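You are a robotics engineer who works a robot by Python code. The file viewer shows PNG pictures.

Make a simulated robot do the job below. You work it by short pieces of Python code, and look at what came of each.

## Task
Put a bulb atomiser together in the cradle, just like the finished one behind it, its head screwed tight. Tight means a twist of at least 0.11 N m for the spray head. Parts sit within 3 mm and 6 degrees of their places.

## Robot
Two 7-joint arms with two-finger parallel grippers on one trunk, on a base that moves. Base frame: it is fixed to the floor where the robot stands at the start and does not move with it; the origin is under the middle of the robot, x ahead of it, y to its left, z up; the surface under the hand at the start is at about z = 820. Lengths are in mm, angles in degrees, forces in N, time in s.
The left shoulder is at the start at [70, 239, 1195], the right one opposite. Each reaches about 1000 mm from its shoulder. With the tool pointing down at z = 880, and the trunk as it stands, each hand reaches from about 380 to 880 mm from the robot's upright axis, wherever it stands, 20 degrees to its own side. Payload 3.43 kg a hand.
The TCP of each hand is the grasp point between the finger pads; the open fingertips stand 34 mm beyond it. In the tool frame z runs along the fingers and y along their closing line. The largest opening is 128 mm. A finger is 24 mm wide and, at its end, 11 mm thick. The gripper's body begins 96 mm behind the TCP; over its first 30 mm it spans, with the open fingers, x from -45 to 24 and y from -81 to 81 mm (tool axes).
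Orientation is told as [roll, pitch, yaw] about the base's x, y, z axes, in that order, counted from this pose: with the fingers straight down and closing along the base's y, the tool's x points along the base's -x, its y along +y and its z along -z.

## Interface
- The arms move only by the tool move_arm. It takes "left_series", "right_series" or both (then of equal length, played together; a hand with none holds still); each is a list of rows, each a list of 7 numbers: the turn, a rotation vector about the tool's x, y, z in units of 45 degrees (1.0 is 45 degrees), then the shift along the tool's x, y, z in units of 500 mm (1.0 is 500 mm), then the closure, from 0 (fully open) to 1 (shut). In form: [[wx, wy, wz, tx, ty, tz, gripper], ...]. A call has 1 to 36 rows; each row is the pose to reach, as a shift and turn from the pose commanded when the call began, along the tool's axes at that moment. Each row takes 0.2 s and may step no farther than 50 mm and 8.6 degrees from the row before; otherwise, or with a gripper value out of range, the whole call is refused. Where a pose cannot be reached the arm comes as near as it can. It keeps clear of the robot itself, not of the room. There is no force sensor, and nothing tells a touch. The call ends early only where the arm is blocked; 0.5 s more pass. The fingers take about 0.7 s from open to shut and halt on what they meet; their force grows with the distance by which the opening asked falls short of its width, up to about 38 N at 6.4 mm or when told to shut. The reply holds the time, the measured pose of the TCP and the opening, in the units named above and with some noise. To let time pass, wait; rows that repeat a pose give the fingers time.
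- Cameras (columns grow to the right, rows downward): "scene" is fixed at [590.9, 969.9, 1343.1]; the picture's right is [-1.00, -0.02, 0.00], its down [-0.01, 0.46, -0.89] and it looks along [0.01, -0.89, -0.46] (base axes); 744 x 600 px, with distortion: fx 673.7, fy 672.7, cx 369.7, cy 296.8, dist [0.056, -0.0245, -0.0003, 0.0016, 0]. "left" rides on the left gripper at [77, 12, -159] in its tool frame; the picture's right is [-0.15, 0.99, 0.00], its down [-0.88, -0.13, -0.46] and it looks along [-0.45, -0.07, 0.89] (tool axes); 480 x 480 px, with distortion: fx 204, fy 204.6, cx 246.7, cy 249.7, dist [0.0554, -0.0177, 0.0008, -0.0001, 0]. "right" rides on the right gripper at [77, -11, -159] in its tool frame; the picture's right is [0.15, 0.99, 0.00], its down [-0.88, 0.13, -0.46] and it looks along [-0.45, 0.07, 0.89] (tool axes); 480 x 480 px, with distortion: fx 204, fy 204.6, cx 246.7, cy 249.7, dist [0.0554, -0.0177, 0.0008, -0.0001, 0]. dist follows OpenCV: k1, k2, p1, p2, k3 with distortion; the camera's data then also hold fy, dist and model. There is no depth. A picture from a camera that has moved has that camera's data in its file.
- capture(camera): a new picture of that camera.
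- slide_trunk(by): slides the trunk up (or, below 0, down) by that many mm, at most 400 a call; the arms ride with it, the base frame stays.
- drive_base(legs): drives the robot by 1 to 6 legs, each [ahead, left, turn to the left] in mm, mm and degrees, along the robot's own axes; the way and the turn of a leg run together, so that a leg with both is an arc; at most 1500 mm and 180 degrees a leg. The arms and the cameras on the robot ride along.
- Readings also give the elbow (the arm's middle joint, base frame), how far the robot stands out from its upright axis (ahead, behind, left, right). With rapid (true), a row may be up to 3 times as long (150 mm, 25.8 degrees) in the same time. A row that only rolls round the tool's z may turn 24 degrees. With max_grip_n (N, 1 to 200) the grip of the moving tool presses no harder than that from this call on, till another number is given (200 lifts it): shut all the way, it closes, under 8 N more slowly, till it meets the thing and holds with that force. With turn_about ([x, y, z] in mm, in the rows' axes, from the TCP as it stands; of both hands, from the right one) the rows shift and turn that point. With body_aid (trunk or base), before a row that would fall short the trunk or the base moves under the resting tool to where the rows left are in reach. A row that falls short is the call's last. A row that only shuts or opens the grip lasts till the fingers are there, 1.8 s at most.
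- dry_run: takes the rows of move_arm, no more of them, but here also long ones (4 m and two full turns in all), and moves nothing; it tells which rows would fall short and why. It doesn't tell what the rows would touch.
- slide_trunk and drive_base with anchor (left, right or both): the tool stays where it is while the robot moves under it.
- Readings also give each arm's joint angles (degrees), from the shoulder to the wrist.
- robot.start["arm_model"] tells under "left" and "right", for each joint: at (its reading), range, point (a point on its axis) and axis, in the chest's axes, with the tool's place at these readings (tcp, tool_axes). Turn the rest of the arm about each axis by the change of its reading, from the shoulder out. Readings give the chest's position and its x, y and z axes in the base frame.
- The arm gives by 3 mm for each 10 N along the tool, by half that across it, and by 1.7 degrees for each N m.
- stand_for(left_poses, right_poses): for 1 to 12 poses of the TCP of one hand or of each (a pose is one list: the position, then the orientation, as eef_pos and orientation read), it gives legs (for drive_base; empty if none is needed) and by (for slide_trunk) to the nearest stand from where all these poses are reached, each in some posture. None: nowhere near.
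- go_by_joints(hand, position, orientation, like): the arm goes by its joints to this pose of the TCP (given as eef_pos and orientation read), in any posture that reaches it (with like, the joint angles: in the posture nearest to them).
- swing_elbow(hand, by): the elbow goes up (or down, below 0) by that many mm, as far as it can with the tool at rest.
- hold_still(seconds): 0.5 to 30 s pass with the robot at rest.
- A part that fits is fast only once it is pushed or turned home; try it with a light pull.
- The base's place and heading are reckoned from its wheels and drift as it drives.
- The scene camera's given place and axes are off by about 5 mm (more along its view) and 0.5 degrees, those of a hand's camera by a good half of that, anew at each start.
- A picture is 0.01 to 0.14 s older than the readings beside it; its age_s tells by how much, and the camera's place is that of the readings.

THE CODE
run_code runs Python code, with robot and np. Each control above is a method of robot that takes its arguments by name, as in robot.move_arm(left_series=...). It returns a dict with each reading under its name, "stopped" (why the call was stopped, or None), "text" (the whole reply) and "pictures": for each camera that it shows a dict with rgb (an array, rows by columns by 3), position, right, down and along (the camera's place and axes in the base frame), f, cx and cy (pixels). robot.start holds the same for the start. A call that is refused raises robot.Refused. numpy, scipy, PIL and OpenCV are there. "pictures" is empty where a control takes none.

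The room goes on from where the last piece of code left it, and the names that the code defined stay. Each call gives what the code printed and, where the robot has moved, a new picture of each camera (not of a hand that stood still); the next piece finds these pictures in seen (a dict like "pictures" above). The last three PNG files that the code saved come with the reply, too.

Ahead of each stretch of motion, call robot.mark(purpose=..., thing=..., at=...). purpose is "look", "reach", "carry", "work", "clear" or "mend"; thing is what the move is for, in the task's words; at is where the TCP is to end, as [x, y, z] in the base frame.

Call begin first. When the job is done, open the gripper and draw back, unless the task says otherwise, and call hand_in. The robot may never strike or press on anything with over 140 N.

Request:
begin()

```text
The code runs in /workdir/runs/start0.
clock: 0.0
left_eef_pos: [472.3, 361.7, 1139.4]
left_orientation: [0.1, 0.1, 0.0]
left_width: 127.9
left_joint angles: [-22.8, 128.6, 31.0, 118.6, 122.5, -75.9, 42.6]
left_elbow: [205.3, 563.6, 1444.3]
right_eef_pos: [508.8, -119.3, 1068.5]
right_orientation: [0.1, 0.1, 0.0]
right_width: 127.9
right_joint angles: [101.6, 33.6, -86.3, 116.7, -76.9, 94.6, -96.1]
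right_elbow: [438.1, -448.1, 1268.9]
trunk travel left (down, up): [-675.0, 265.0]
robot x, y, heading: [0.8, -1.9, 0.1]
stands out: [553.0, 299.0, 653.0, 517.0]
chest position: [3.3, 1.2, 1195.2]
chest axes: [[1.0, 0.0, -0.0035], [0.0, 1.0, -0.0008], [0.0035, 0.0008, 1.0]]
at 0 s; pictures: scene, right, left
```

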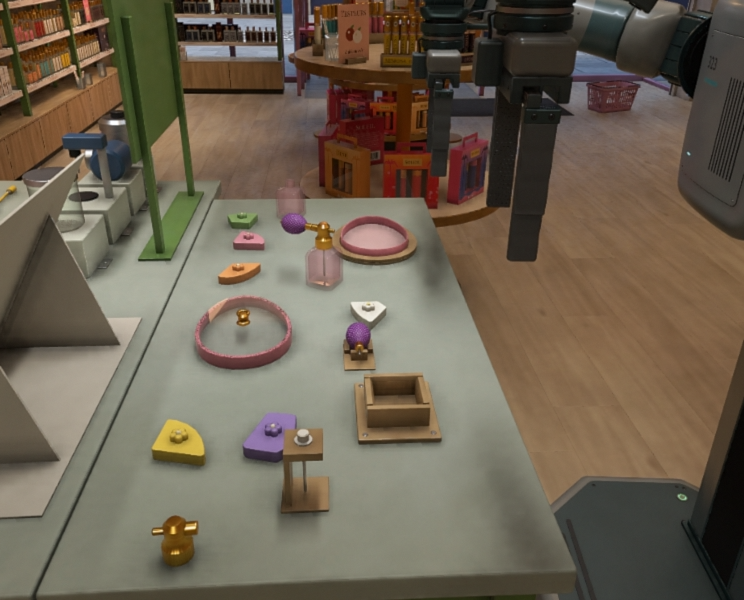

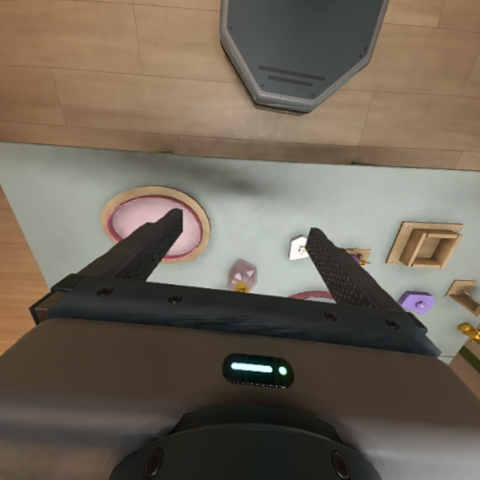

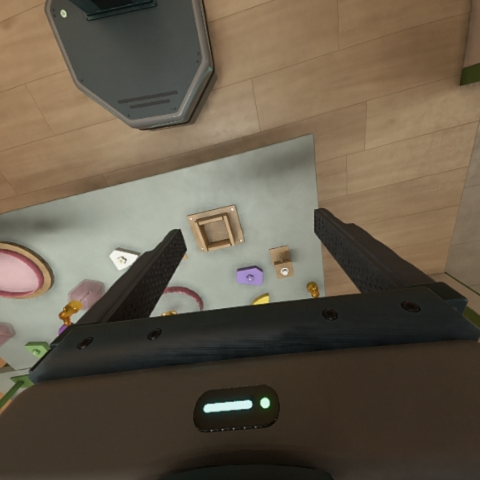

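```python
from PIL import Image
import cv2, os
print(robot.start.keys())
for k,v in robot.start.items():
    if k not in('pictures','text'): print(k, v)
P=robot.start['pictures']
for k,v in P.items():
    print(k,{a:b for a,b in v.items() if a!='rgb'})
def crop(pic,box,s,name):
    im=Image.fromarray(pic['rgb']).crop(box)
    im=im.resize((int(im.width*s),int(im.height*s)),Image.LANCZOS); im.save(name)
crop(P['scene'],(200,160,440,390),5,'a.png')
crop(P['scene'],(130,350,450,590),4,'b.png')
print(os.getcwd())
```

```text
dict_keys(['stopped', 'text', 'clock', 'left_eef_pos', 'left_orientation', 'left_width', 'left_joint angles', 'left_elbow', 'right_eef_pos', 'right_orientation', 'right_width', 'right_joint angles', 'right_elbow', 'trunk travel left (down, up)', 'robot x, y, heading', 'stands out', 'chest position', 'chest axes', 'pictures', 'arm_model'])
stopped None
clock 0.0
left_eef_pos [472.3, 361.7, 1139.4]
left_orientation [0.1, 0.1, 0.0]
left_width 127.9
left_joint angles [-22.8, 128.6, 31.0, 118.6, 122.5, -75.9, 42.6]
left_elbow [205.3, 563.6, 1444.3]
right_eef_pos [508.8, -119.3, 1068.5]
right_orientation [0.1, 0.1, 0.0]
right_width 127.9
right_joint angles [101.6, 33.6, -86.3, 116.7, -76.9, 94.6, -96.1]
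right_elbow [438.1, -448.1, 1268.9]
trunk travel left (down, up) [-675.0, 265.0]
robot x, y, heading [0.8, -1.9, 0.1]
stands out [553.0, 299.0, 653.0, 517.0]
chest position [3.3, 1.2, 1195.2]
chest axes [[1.0, 0.0, -0.0035], [0.0, 1.0, -0.0008], [0.0035, 0.0008, 1.0]]
arm_model {'left': {'at': [-22.81, 128.65, 30.96, 118.57, 122.53, -75.87, 42.59], 'range': [[-66.0, 170.0], [-23.0, 147.0], [-147.0, 147.0], [2.0, 144.0], [-164.0, 164.0], [-115.0, 115.0], [-172.0, 172.0]], 'point': [[65.8, 162.4, 0.7], [65.8, 238.5, 0.8], [96.6, 338.9, 74.9], [199.5, 562.4, 249.3], [298.3, 509.2, 240.7], [462.2, 359.2, 185.7], [462.5, 359.2, 130.7]], 'axis': [[0.0, -1.0, -0.0008], [0.9232, 0.0003, -0.3844], [-0.2401, -0.7806, -0.5771], [0.2174, 0.5362, -0.8156], [-0.7161, 0.6555, 0.24], [-0.6761, -0.7368, -0.0052], [-0.0067, -0.0009, 1.0]], 'slides': [False, False, False, False, False, False, False], 'tcp': [463.8, 359.4, -50.2], 'tool_axes': [[-1.0, -0.0008, -0.0067], [-0.0008, 1.0, 0.0009], [0.0067, 0.0009, -1.0]]}, 'right': {'at': [101.6, 33.59, -86.34, 116.65, -76.94, 94.57, -96.1], 'range': [[-66.0, 170.0], [-23.0, 147.0], [-147.0, 147.0], [2.0, 144.0], [-164.0, 164.0], [-115.0, 115.0], [-172.0, 172.0]], 'point': [[65.8, -164.2, 0.5], [65.8, -240.4, 0.4], [170.6, -311.5, 22.3], [432.3, -450.3, 79.0], [475.2, -347.5, 95.2], [499.3, -120.7, 113.8], [499.7, -120.6, 58.8]], 'axis': [[0.0, -1.0, -0.0008], [0.2046, 0.0007, -0.9789], [0.8154, -0.5534, 0.17], [-0.2387, -0.0539, 0.9696], [0.1055, 0.9911, 0.0811], [-0.9943, 0.1064, -0.0059], [0.006, 0.0007, -1.0]], 'slides': [False, False, False, False, False, False, False], 'tcp': [500.7, -120.5, -122.2], 'tool_axes': [[-1.0, 0.0001, -0.006], [0.0001, 1.0, 0.0008], [0.006, 0.0007, -1.0]]}}
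scene {'position': array([ 590.9,  969.9, 1343.1]), 'right': array([-0.9999, -0.0165,  0.    ]), 'down': array([-0.0076,  0.4633, -0.8862]), 'along': array([ 0.0146, -0.886 , -0.4634]), 'f': 673.7, 'cx': 369.7, 'cy': 296.8, 'fy': 672.7, 'dist': array([ 0.056 , -0.0245, -0.0003,  0.0016,  0.    ]), 'model': 'radial', 'age_s': 0.046}
right {'position': array([ 431.1, -129.4, 1227.1]), 'right': array([-1.473e-01,  9.890e-01,  3.000e-04]), 'down': array([0.882 , 0.1313, 0.4525]), 'along': array([ 0.4475,  0.0669, -0.8918]), 'f': 204.0, 'cx': 246.7, 'cy': 249.7, 'fy': 204.6, 'dist': array([ 0.0554, -0.0177,  0.0008, -0.0001,  0.    ]), 'model': 'radial', 'age_s': 0.035}
left {'position': array([ 395.8,  374. , 1300. ]), 'right': array([ 0.1466,  0.9892, -0.0012]), 'down': array([ 0.8796, -0.1298,  0.4577]), 'along': array([ 0.4525, -0.0682, -0.8892]), 'f': 204.0, 'cx': 246.7, 'cy': 249.7, 'fy': 204.6, 'dist': array([ 0.0554, -0.0177,  0.0008, -0.0001,  0.    ]), 'model': 'radial', 'age_s': 0.029}
/workdir/runs/start0
at 0 s; pictures: a.png, b.png
```

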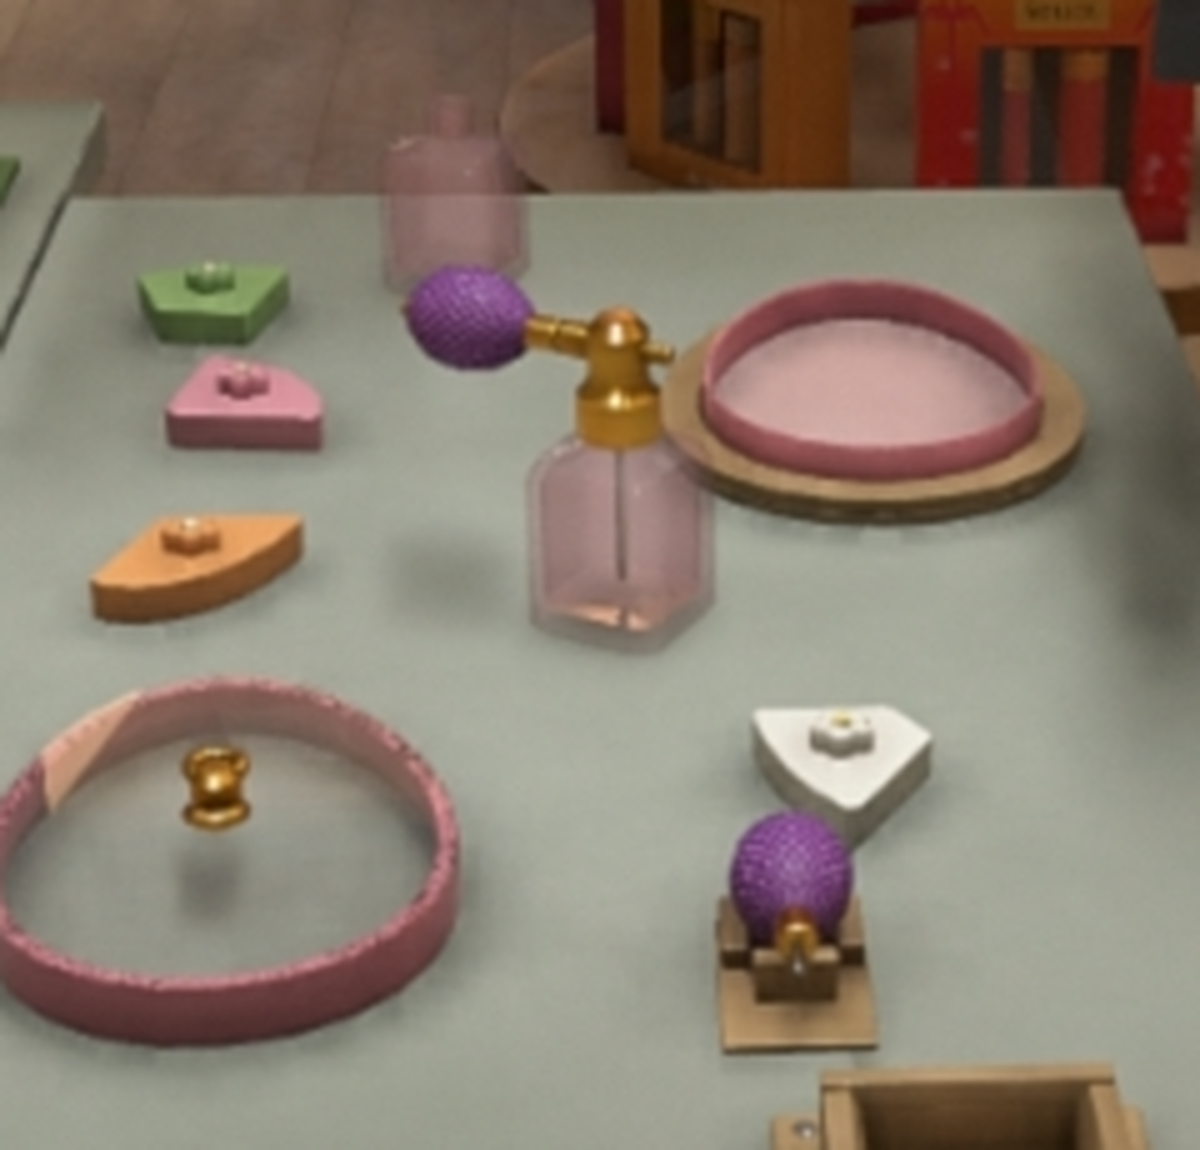

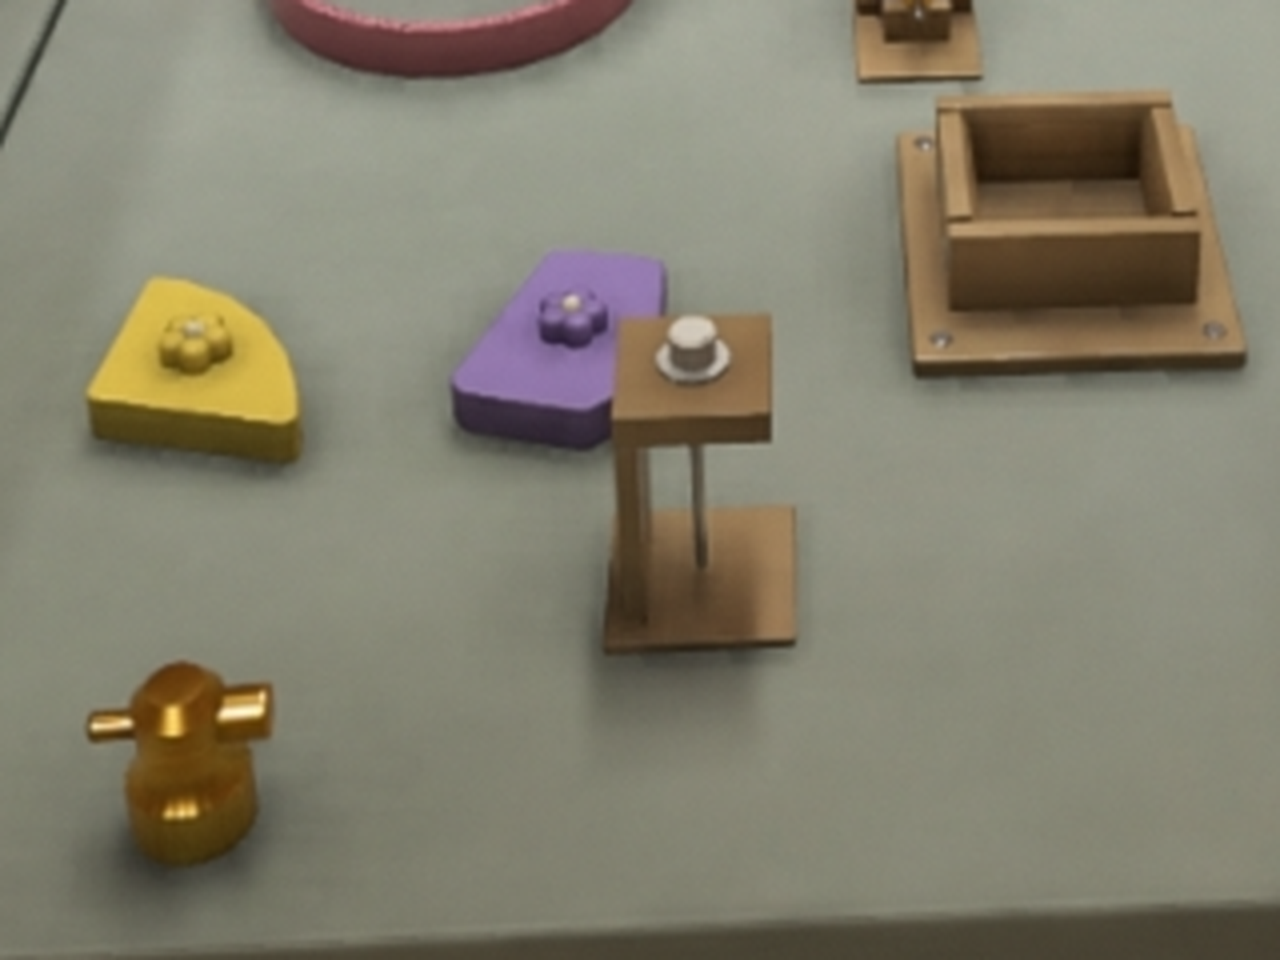

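```python
from scipy.spatial.transform import Rotation as Rot
np.set_printoptions(precision=2,suppress=True)
def ray(pic,u,v):
    K=np.array([[pic['f'],0,pic['cx']],[0,pic['fy'],pic['cy']],[0,0,1]])
    p=cv2.undistortPoints(np.array([[[u,v]]],float),K,np.array(pic['dist']))[0,0]
    d=pic['right']*p[0]+pic['down']*p[1]+pic['along']
    return np.array(pic['position'],float),d/np.linalg.norm(d)
def onz(pic,u,v,z):
    o,d=ray(pic,u,v); return o+d*(z-o[2])/d[2]
def onplane(pic,u,v,ax,val):
    o,d=ray(pic,u,v); return o+d*(val-o[ax])/d[ax]
def proj(pic,X):
    X=np.atleast_2d(np.array(X,float))-pic['position']
    M=np.array([pic['right'],pic['down'],pic['along']])
    c=X@M.T
    K=np.array([[pic['f'],0,pic['cx']],[0,pic['fy'],pic['cy']],[0,0,1]])
    p,_=cv2.projectPoints(c,np.zeros(3),np.zeros(3),K,np.array(pic['dist']))
    return p[:,0]
def tri(obs):
    A=np.zeros((3,3));b=np.zeros(3);rs=[]
    for pic,u,v in obs:
        o,d=ray(pic,u,v);M=np.eye(3)-np.outer(d,d);A+=M;b+=M@o;rs.append((o,M))
    X=np.linalg.solve(A,b)
    return X,[round(float(np.linalg.norm(M@(X-o))),1) for o,M in rs]
from PIL import ImageDraw
def zoom(pic,box,s,name,pts=None,gam=1.0,step=10):
    rgb=pic['rgb'] if isinstance(pic,dict) else pic
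    rgb=(255*(rgb/255.)**gam).astype(np.uint8)
    im=Image.fromarray(rgb).crop(box)
    im=im.resize((int(im.width*s),int(im.height*s)),Image.BICUBIC)
    d=ImageDraw.Draw(im)
    for x in range((box[0]//step+1)*step,box[2],step):
        X=(x-box[0]+.5)*s; d.line([X,0,X,8],fill='yellow'); d.text((X-8,9),str(x),fill='yellow')
    for y in range((box[1]//step+1)*step,box[3],step):
        Y=(y-box[1]+.5)*s; d.line([0,Y,8,Y],fill='yellow'); d.text((10,Y-5),str(y),fill='yellow')
    if pts is not None:
        for p in pts:
            X=(p[0]-box[0]+.5)*s;Y=(p[1]-box[1]+.5)*s
            d.ellipse([X-2,Y-2,X+2,Y+2],fill='cyan')
    if name: im.save(name)
    return im
S=P['scene']
for n,uv in dict(head=(177,555),cr1=(358.5,442),cr2=(441,440),cr3=(354.5,383),stand=(281,513),stand2=(329,511),bulbrest=(344.5,370),bulbrest2=(375,369),fin=(323,283),bottle=(290,216),corner=(576,572),c2=(423.5,198)).items():
    print(n,onz(S,*uv,820))
zoom(P['left'],(170,190,330,320),7,'a.png')
zoom(P['right'],(330,200,480,350),7,'b.png')
zoom(P['left'],(0,230,150,380),7,'c.png')
```

```text
head [783.87 508.84 820.  ]
cr1 [614.58 341.49 820.  ]
cr2 [516.7 336.  820. ]
cr3 [623.72 220.62 820.  ]
stand [691.27 454.41 820.  ]
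stand2 [641.83 450.97 820.  ]
bulbrest [638.72 189.62 820.  ]
bulbrest2 [596.47 186.43 820.  ]
fin [689.68 -80.9  820.  ]
bottle [ 786.75 -406.52  820.  ]
corner [406.04 521.53 820.  ]
c2 [ 490.61 -528.41  820.  ]
at 0 s; pictures: a.png, b.png, c.png
```

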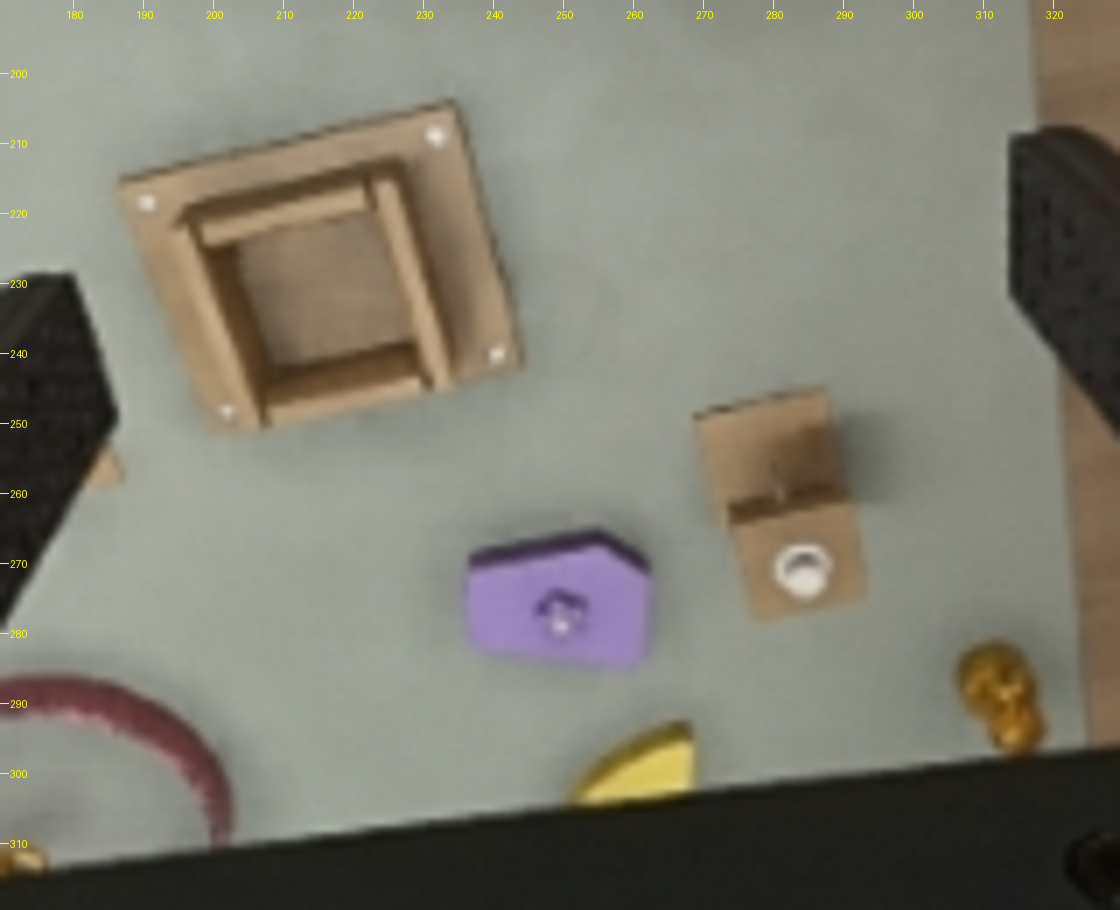

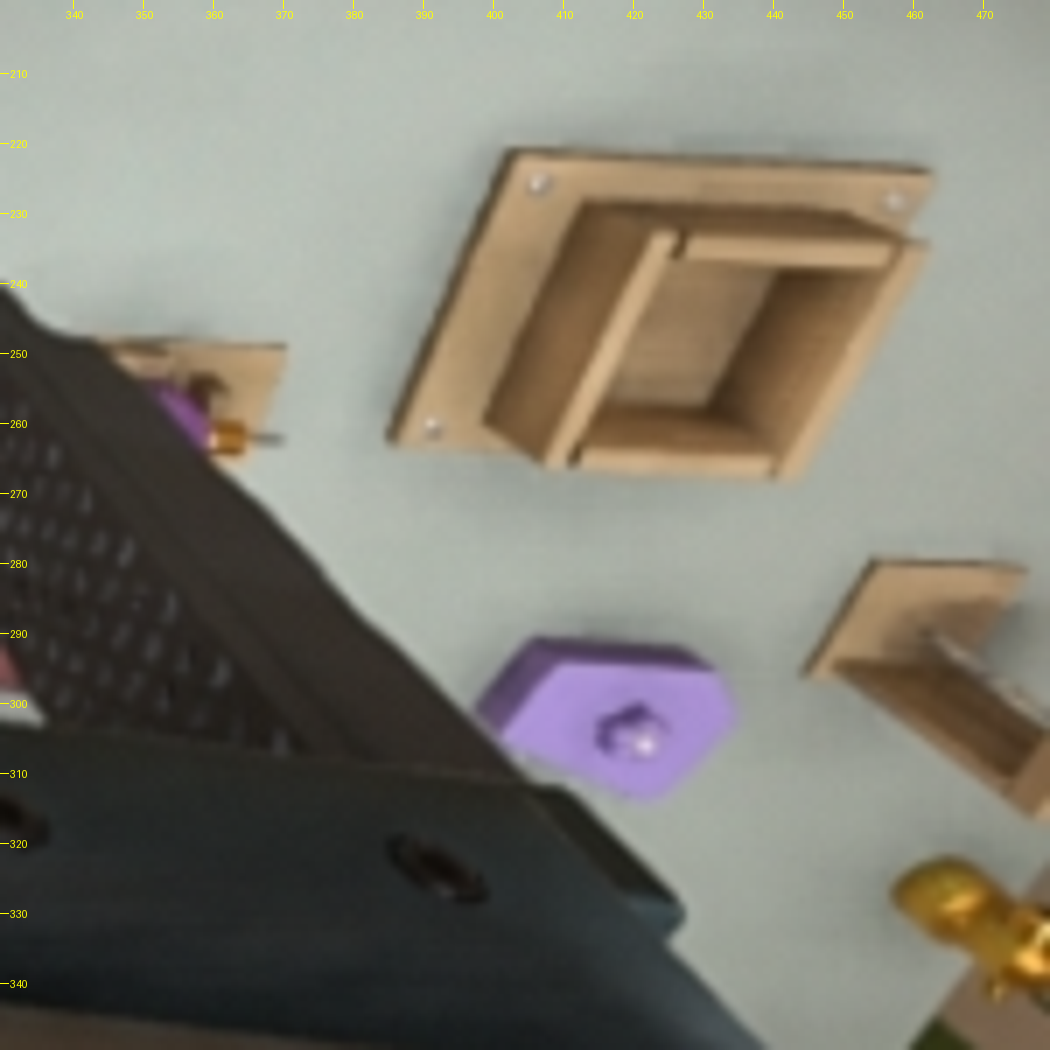

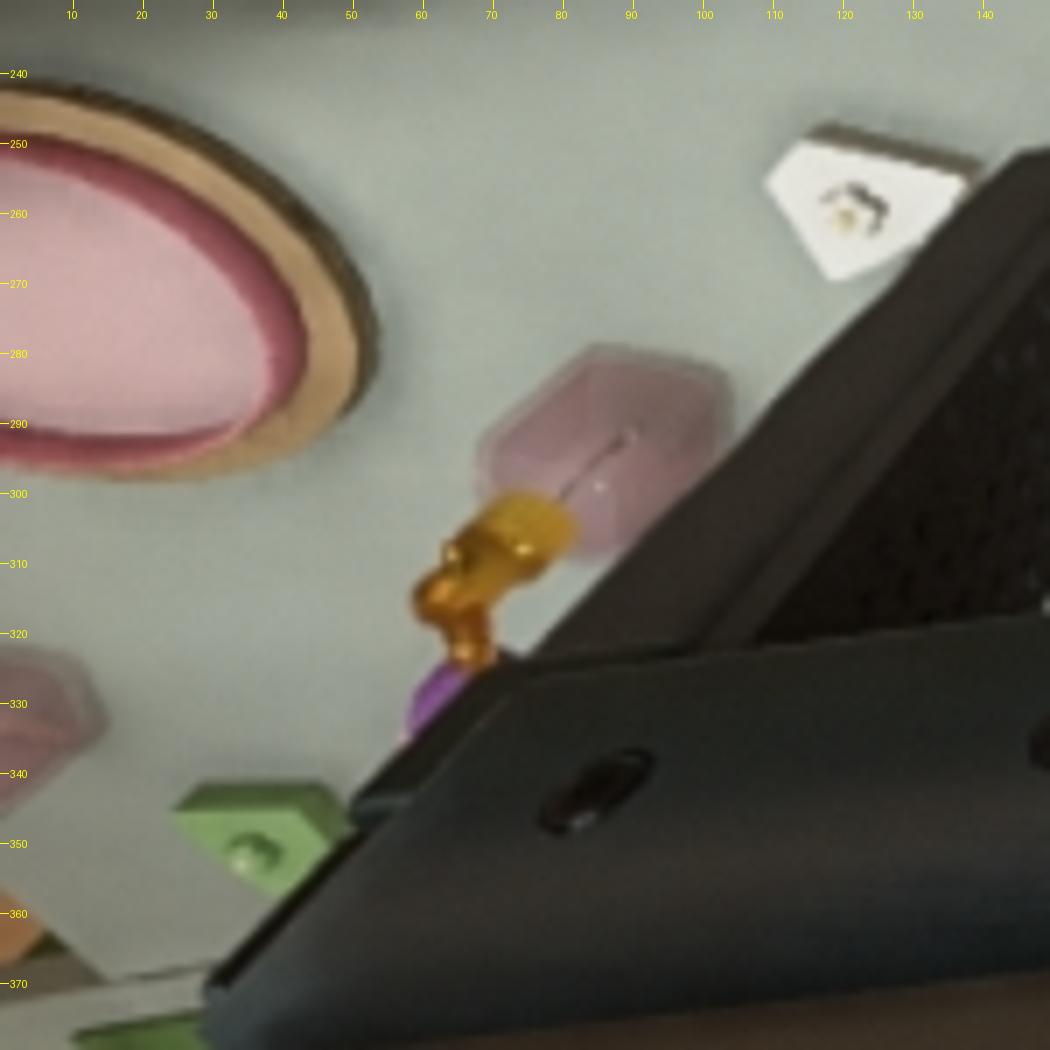

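```python
def cap(cam,n=6):
    ps=[robot.capture(camera=cam)['pictures'][cam] for i in range(n)]
    p=dict(ps[-1]); p['rgb']=np.mean([q['rgb'] for q in ps],0).round().astype(np.uint8)
    for k in('position','right','down','along'): p[k]=np.mean([q[k] for q in ps],0)
    return p
S0=cap('scene',10);L0=cap('left',8);R0=cap('right',8)
zoom(S0,(260,170,360,300),9,'a.png')
zoom(S0,(335,310,450,450),8,'b.png')
zoom(R0,(200,230,330,320),9,'c.png')
```

```text
at 0 s; pictures: a.png, b.png, c.png
```

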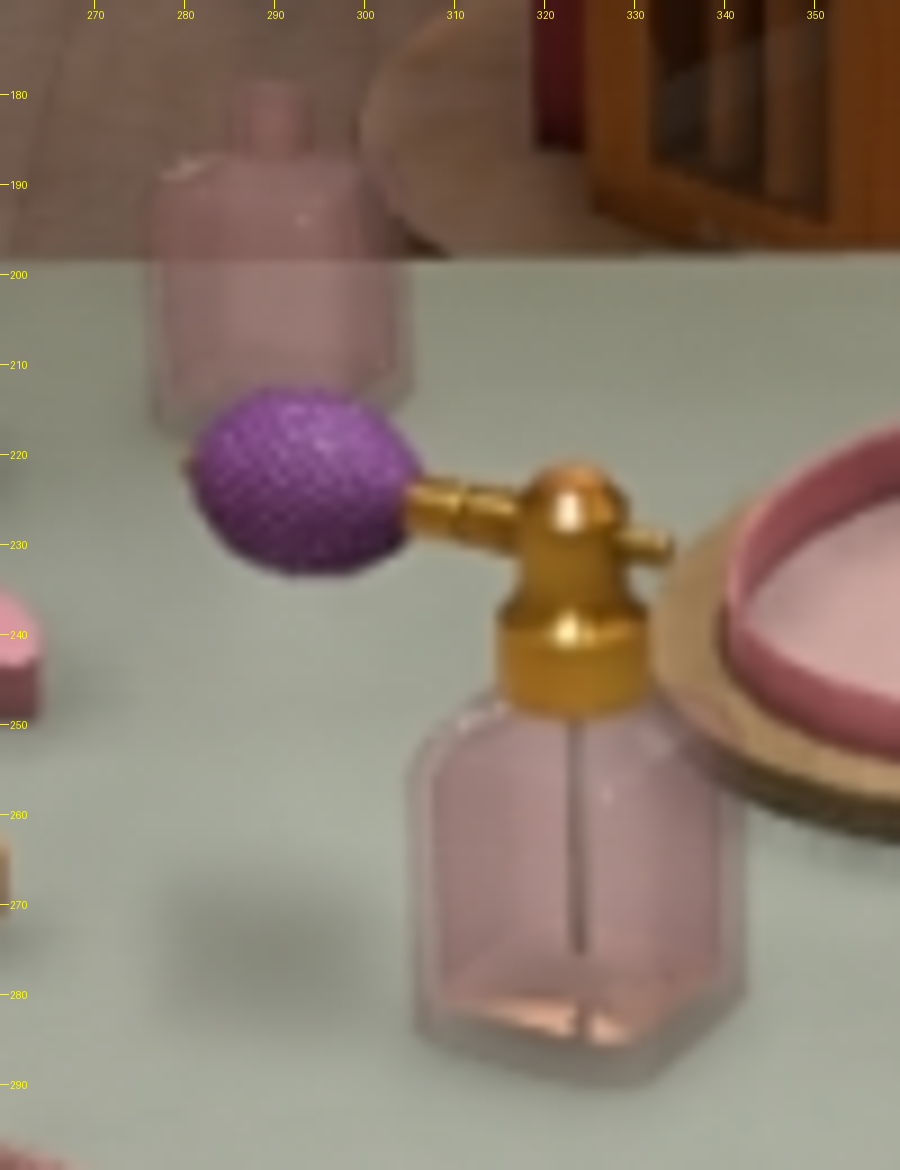

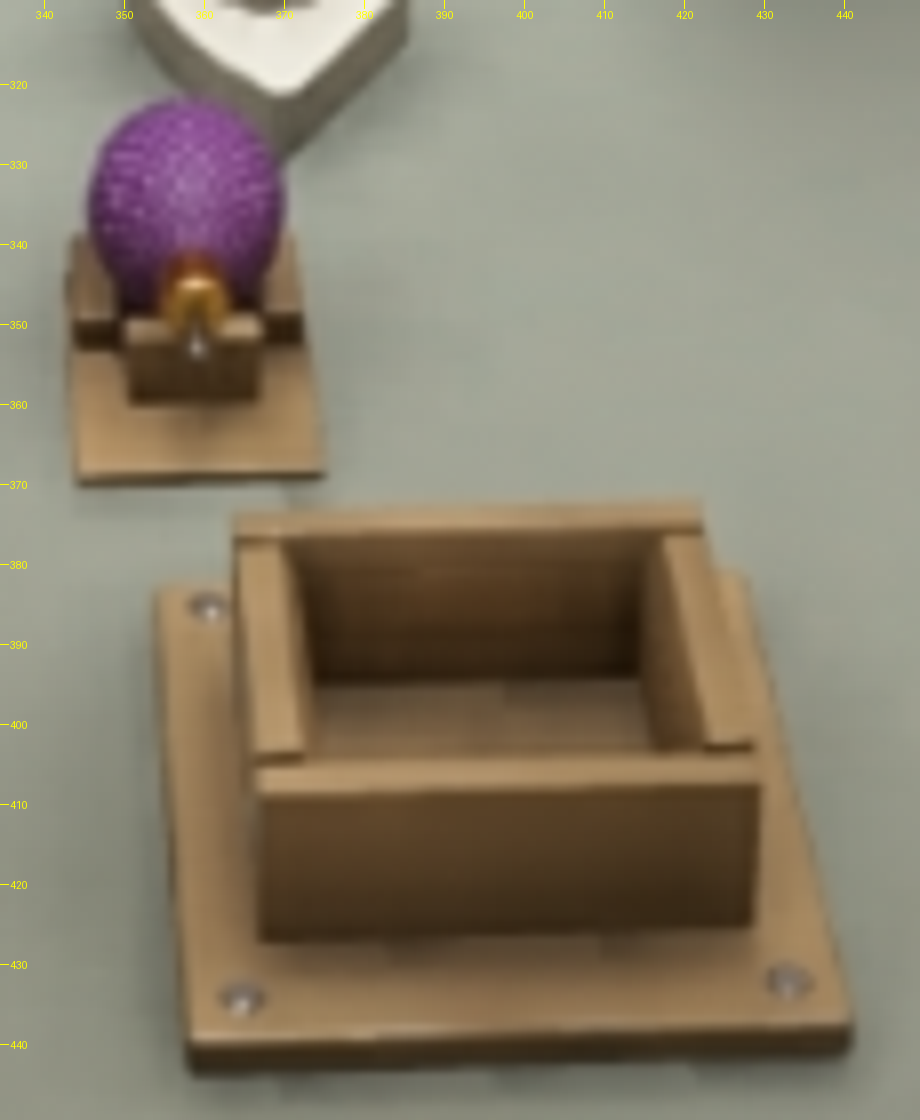

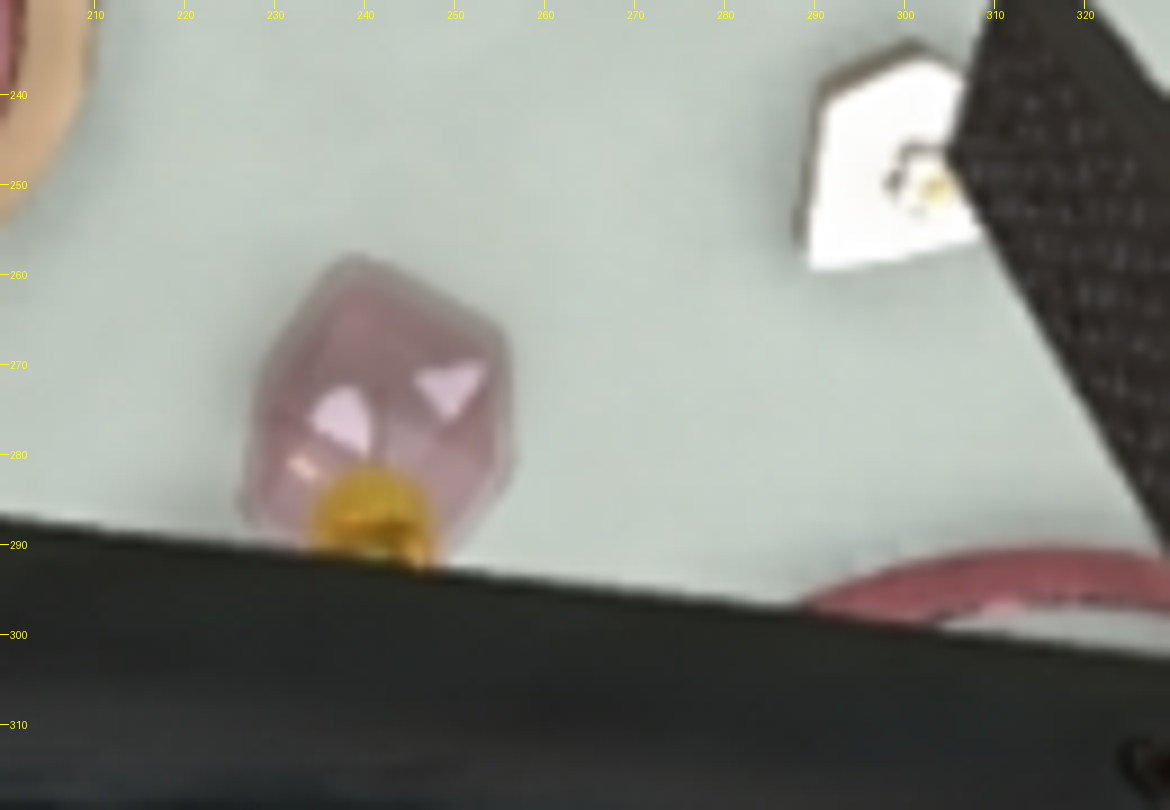

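```python
def z2p(box,s,X,Y): return (box[0]+X/s-.5, box[1]+Y/s-.5)
bS=(335,310,450,450);bL=(170,190,330,320);bR=(330,200,480,350)
s_=lambda X,Y:(S0,*z2p(bS,8,X,Y)); l_=lambda X,Y:(L0,*z2p(bL,7,X,Y)); r_=lambda X,Y:(R0,*z2p(bR,7,X,Y))
print('screw +x +y',tri([s_(242,998),l_(497,355)]))
print('screw -x +y',tri([s_(789,981),l_(436,135),r_(895,201)]))
print('screw +x -y',tri([s_(209,605),l_(227,411),r_(433,428)]))
print('screw -x -y',tri([l_(147,203),r_(538,183)]))
for z in (820,826):
  print(z)
  for f,pp in ((s_,[(242,998),(789,981),(209,605)]),(l_,[(497,355),(436,135),(227,411),(147,203)]),(r_,[(895,201),(433,428),(538,183)])):
    print([onz(*f(*p),z) for p in pp])
print('tube top',tri([(S0,303.2,432.3),l_(803,580)]))
zoom(S0,(270,415,340,520),10,'a.png')
zoom(S0,(140,505,215,575),14,'b.png',step=5)
zoom(L0,(260,235,330,310),14,'c.png',step=5)
```

```text
screw +x +y (array([608.87, 325.93, 820.06]), [1.6, 1.6])
screw -x +y (array([524.46, 319.71, 820.2 ]), [1.4, 2.3, 2.2])
screw +x -y (array([615.41, 224.36, 821.58]), [1.9, 3.0, 1.9])
screw -x -y (array([532.6 , 215.34, 824.  ]), [1.6, 1.6])
820
[array([607.51, 327.16, 820.  ]), array([525.05, 321.63, 820.  ]), array([615.35, 225.41, 820.  ])]
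[array([610.53, 325.36, 820.  ]), array([526.15, 317.97, 820.  ]), array([618.52, 221.34, 820.  ]), array([535.44, 213.91, 820.  ])]
[array([522.66, 321.3 , 820.  ]), array([614.53, 226.81, 820.  ]), array([531.93, 218.33, 820.  ])]
826
[array([607.32, 334.53, 826.  ]), array([525.81, 329.06, 826.  ]), array([615.06, 233.95, 826.  ])]
[array([607.85, 325.97, 826.  ]), array([524.52, 318.67, 826.  ]), array([615.73, 223.25, 826.  ]), array([533.69, 215.91, 826.  ])]
[array([521.31, 314.66, 826.  ]), array([611.83, 221.56, 826.  ]), array([530.44, 213.2 , 826.  ])]
tube top (array([669.33, 421.55, 899.61]), [1.4, 1.4])
at 0 s; pictures: a.png, b.png, c.png
```

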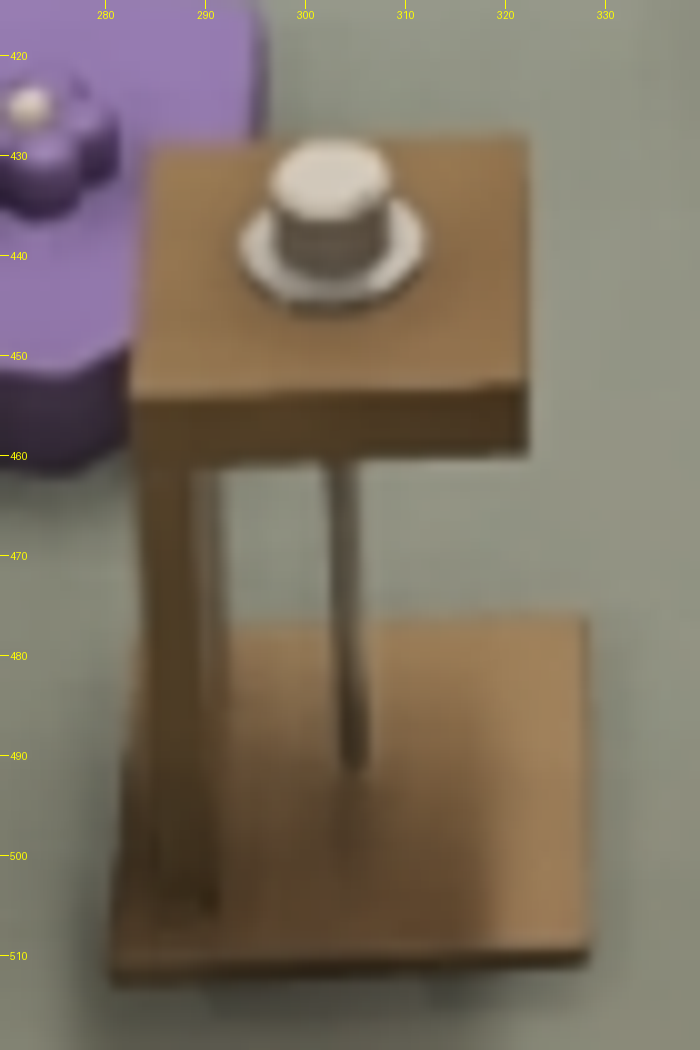

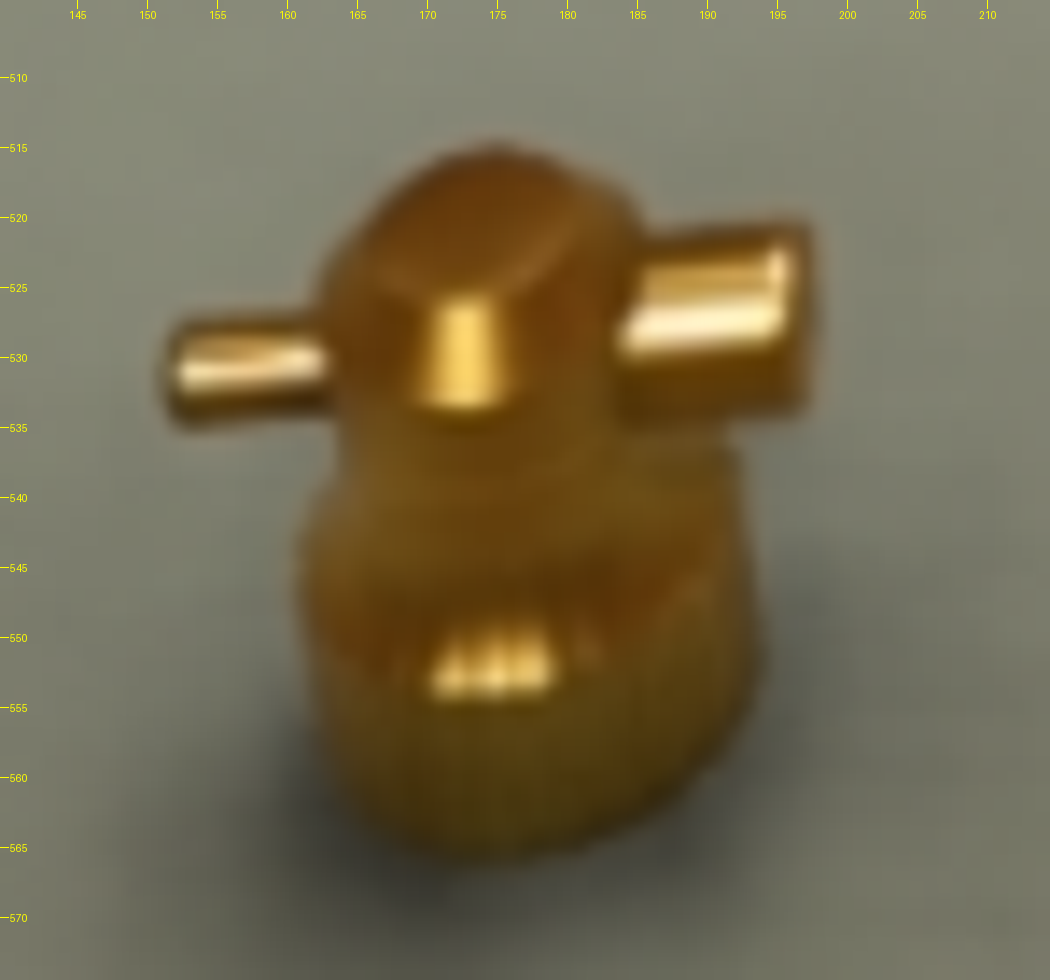

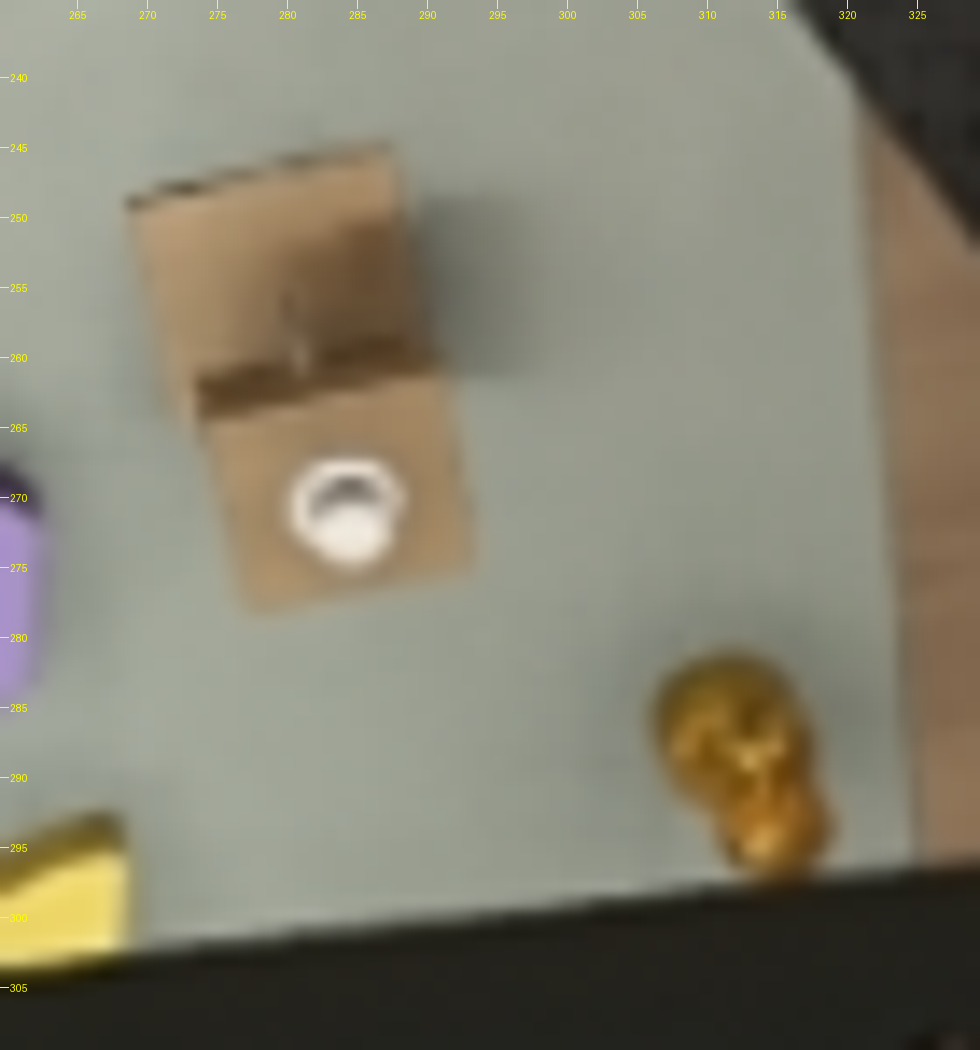

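```python
print('outer top corners')
print(tri([s_(257,793),l_(451,385)]))   # +x +y
print(tri([s_(761,783),l_(397,172),r_(932,246)]))   # -x +y
print(tri([s_(233,513),l_(250,429),r_(544,465)]))   # +x -y
print(tri([s_(702,502),l_(178,222),r_(654,231)]))   # -x -y
for z in (850,853):
  print(z,[onz(*s_(*p),z) for p in [(257,793),(761,783),(233,513),(702,502)]])
  print(z,'inner',[onz(*s_(*p),z) for p in [(304,766),(706,757),(281,537),(662,531)]])
b=(260,170,360,300);m_=lambda X,Y:(S0,*z2p(b,9,X,Y))
b2=(200,230,330,320);mr=lambda X,Y:(R0,*z2p(b2,9,X,Y))
print('model base', [onz(*m_(*p),819) for p in [(416,1040),(640,1095),(748,990)]])
print('model base R', [onz(*mr(*p),819) for p in [(352,251),(505,322),(262,365)]])
ml=lambda X,Y:(L0,*z2p((0,230,150,380),7,X,Y))
print('model top',tri([m_(573,472),ml(435,600)]))
rs=[robot.capture(camera='scene') for i in range(12)]
for k in('left_eef_pos','right_eef_pos','left_orientation','right_orientation','left_width'):
    a=np.array([r[k] for r in rs]);print(k,a.mean(0),a.std(0))
print(rs[0].keys())
```

```text
outer top corners
(array([606.53, 310.59, 846.37]), [1.2, 1.2])
(array([528.51, 307.54, 847.3 ]), [1.3, 1.3, 1.5])
(array([610.73, 238.65, 849.02]), [1.3, 2.7, 2.1])
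(array([534.47, 232.27, 847.24]), [0.8, 1.2, 0.7])
850 [array([605.39, 316.48, 850.  ]), array([529.87, 312.62, 850.  ]), array([610.78, 242.35, 850.  ]), array([534.71, 237.82, 850.  ])]
850 inner [array([598.44, 309.7 , 850.  ]), array([537.76, 306.33, 850.  ]), array([602.9 , 249.05, 850.  ]), array([541.58, 246.25, 850.  ])]
853 [array([605.3 , 320.45, 853.  ]), array([530.24, 316.62, 853.  ]), array([610.66, 246.77, 853.  ]), array([535.05, 242.27, 853.  ])]
853 inner [array([598.39, 313.71, 853.  ]), array([538.08, 310.37, 853.  ]), array([602.83, 253.44, 853.  ]), array([541.88, 250.65, 853.  ])]
model base [array([719.23, -74.38, 819.  ]), array([674.44, -51.82, 819.  ]), array([656.33, -97.37, 819.  ])]
model base R [array([ 658.04, -114.18,  819.  ]), array([672.99, -72.25, 819.  ]), array([ 695.27, -133.08,  819.  ])]
model top (array([ 690.34, -110.6 ,  925.24]), [3.6, 3.6])
Traceback (most recent call last):
  File "code5", line 18, in <module>
    a=np.array([r[k] for r in rs]);print(k,a.mean(0),a.std(0))
                ~^^^
KeyError: 'left_eef_pos'
at 0 s; pictures: none, as the robot has not moved
```

```python
print(rs[0].keys(), rs[0]['text'])
a=np.array([r['pictures']['scene']['position'] for r in rs]);print(a.std(0))
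rs=[robot.capture(camera='right') for i in range(6)]
for r in rs: print(r['pictures']['right']['position'],r['pictures']['right']['along'])
print(robot.stand_for(right_poses=[[790,-420,890,0,0,0],[790,-420,960,0,0,0],[570,272,900,0,0,0]]))
print(robot.stand_for(left_poses=[[785,505,850,0,0,0],[570,272,900,0,0,0]]))
print(robot.stand_for(left_poses=[[785,505,850,0,0,0],[570,272,900,0,0,0]],right_poses=[[790,-420,890,0,0,0],[790,-420,960,0,0,0],[570,272,900,0,0,0]]))
zoom(S0,(265,170,320,230),16,'a.png',step=5,gam=0.8)
zoom(L0,(0,300,60,380),12,'b.png',step=5,gam=0.8)
```

```text
dict_keys(['stopped', 'text', 'taken', 'pictures']) taken
[0. 0. 0.]
[ 431.1 -129.4 1227.1] [ 0.45  0.07 -0.89]
[ 431.1 -129.4 1227.1] [ 0.45  0.07 -0.89]
[ 431.1 -129.4 1227.1] [ 0.45  0.07 -0.89]
[ 431.1 -129.4 1227.1] [ 0.45  0.07 -0.89]
[ 431.1 -129.4 1227.1] [ 0.45  0.07 -0.89]
[ 431.1 -129.4 1227.1] [ 0.45  0.07 -0.89]
{'stopped': None, 'text': 'legs: [[225.0, 0.0, 0.0]]\nby: 0.0', 'legs': [[225.0, 0.0, 0.0]], 'by': 0.0, 'pictures': {}}
{'stopped': None, 'text': 'legs: [[150.0, 75.0, 0.0]]\nby: 0.0', 'legs': [[150.0, 75.0, 0.0]], 'by': 0.0, 'pictures': {}}
{'stopped': None, 'text': 'legs: [[225.0, 0.0, 0.0]]\nby: 100.0', 'legs': [[225.0, 0.0, 0.0]], 'by': 100.0, 'pictures': {}}
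at 0 s; pictures: scene, a.png, b.png
```

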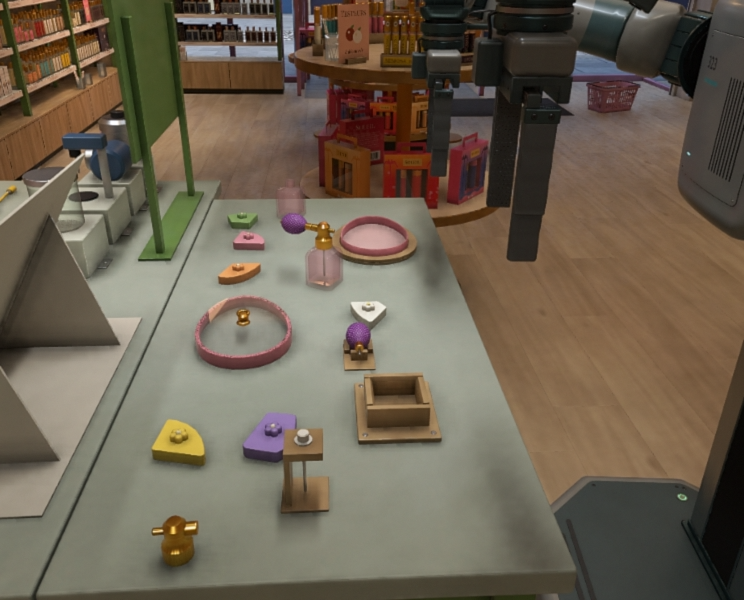

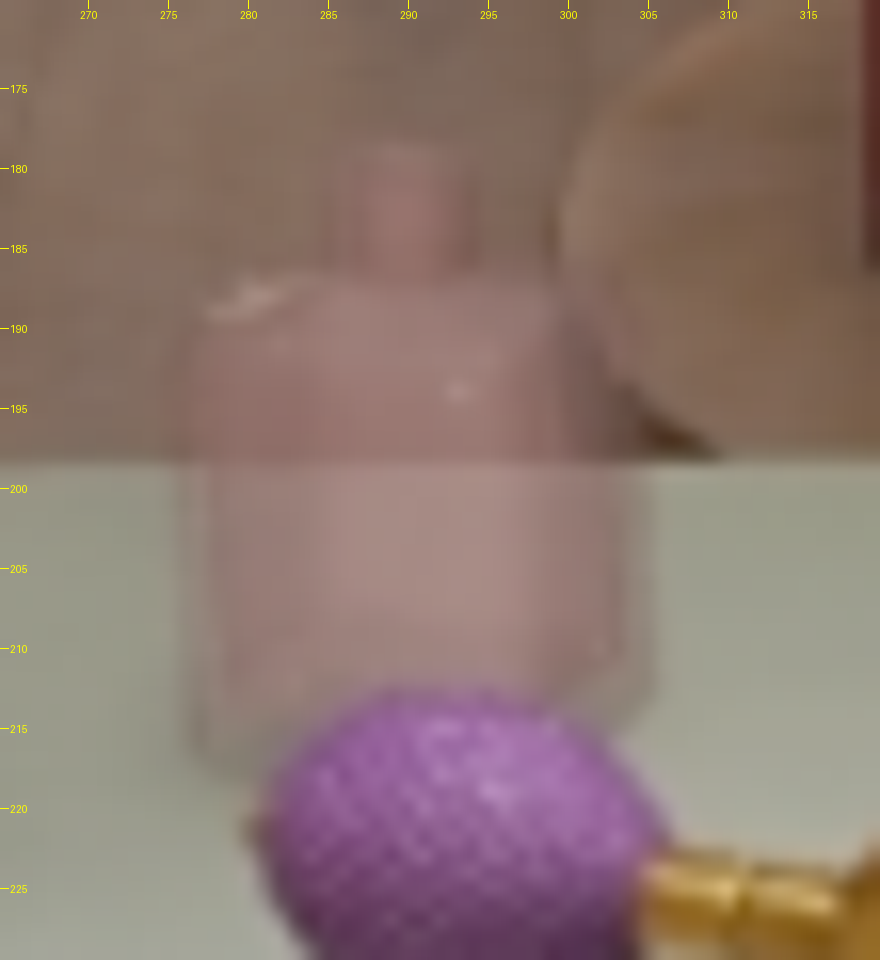

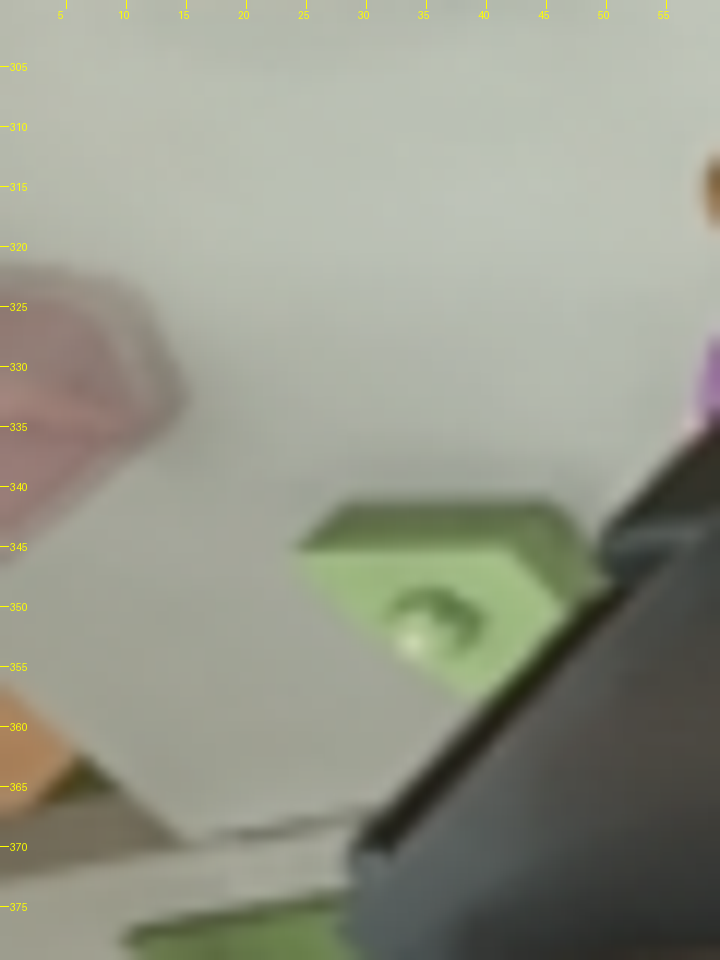

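```python
zoom(L0,(30,20,330,220),4,'a.png',step=20,gam=0.7)
zoom(R0,(130,20,430,220),4,'b.png',step=20,gam=0.7)
zoom(S0,(360,420,744,600),3,'c.png',step=20,gam=0.6)
print(tri([(L0,135,128),(R0,255,106)]),tri([(L0,188,122),(R0,303,113)]))
print(onz(R0,175,152,0),onz(R0,355,163,0))
print(onz(R0,0,141,815),onz(R0,479,171,815),onz(L0,313,134,815),onz(L0,0,214,815))
```

```text
(array([ 279.49, -116.35,  210.01]), [11.8, 11.8]) (array([269.79, 102.87, 114.48]), [2.9, 2.9])
[ 524.11 -503.63    0.  ] [435.92 469.47   0.  ]
[ 492.68 -550.21  815.  ] [415.47 298.5  815.  ] [400.36 509.47 815.  ] [ 463.34 -225.92  815.  ]
at 0 s; pictures: a.png, b.png, c.png
```

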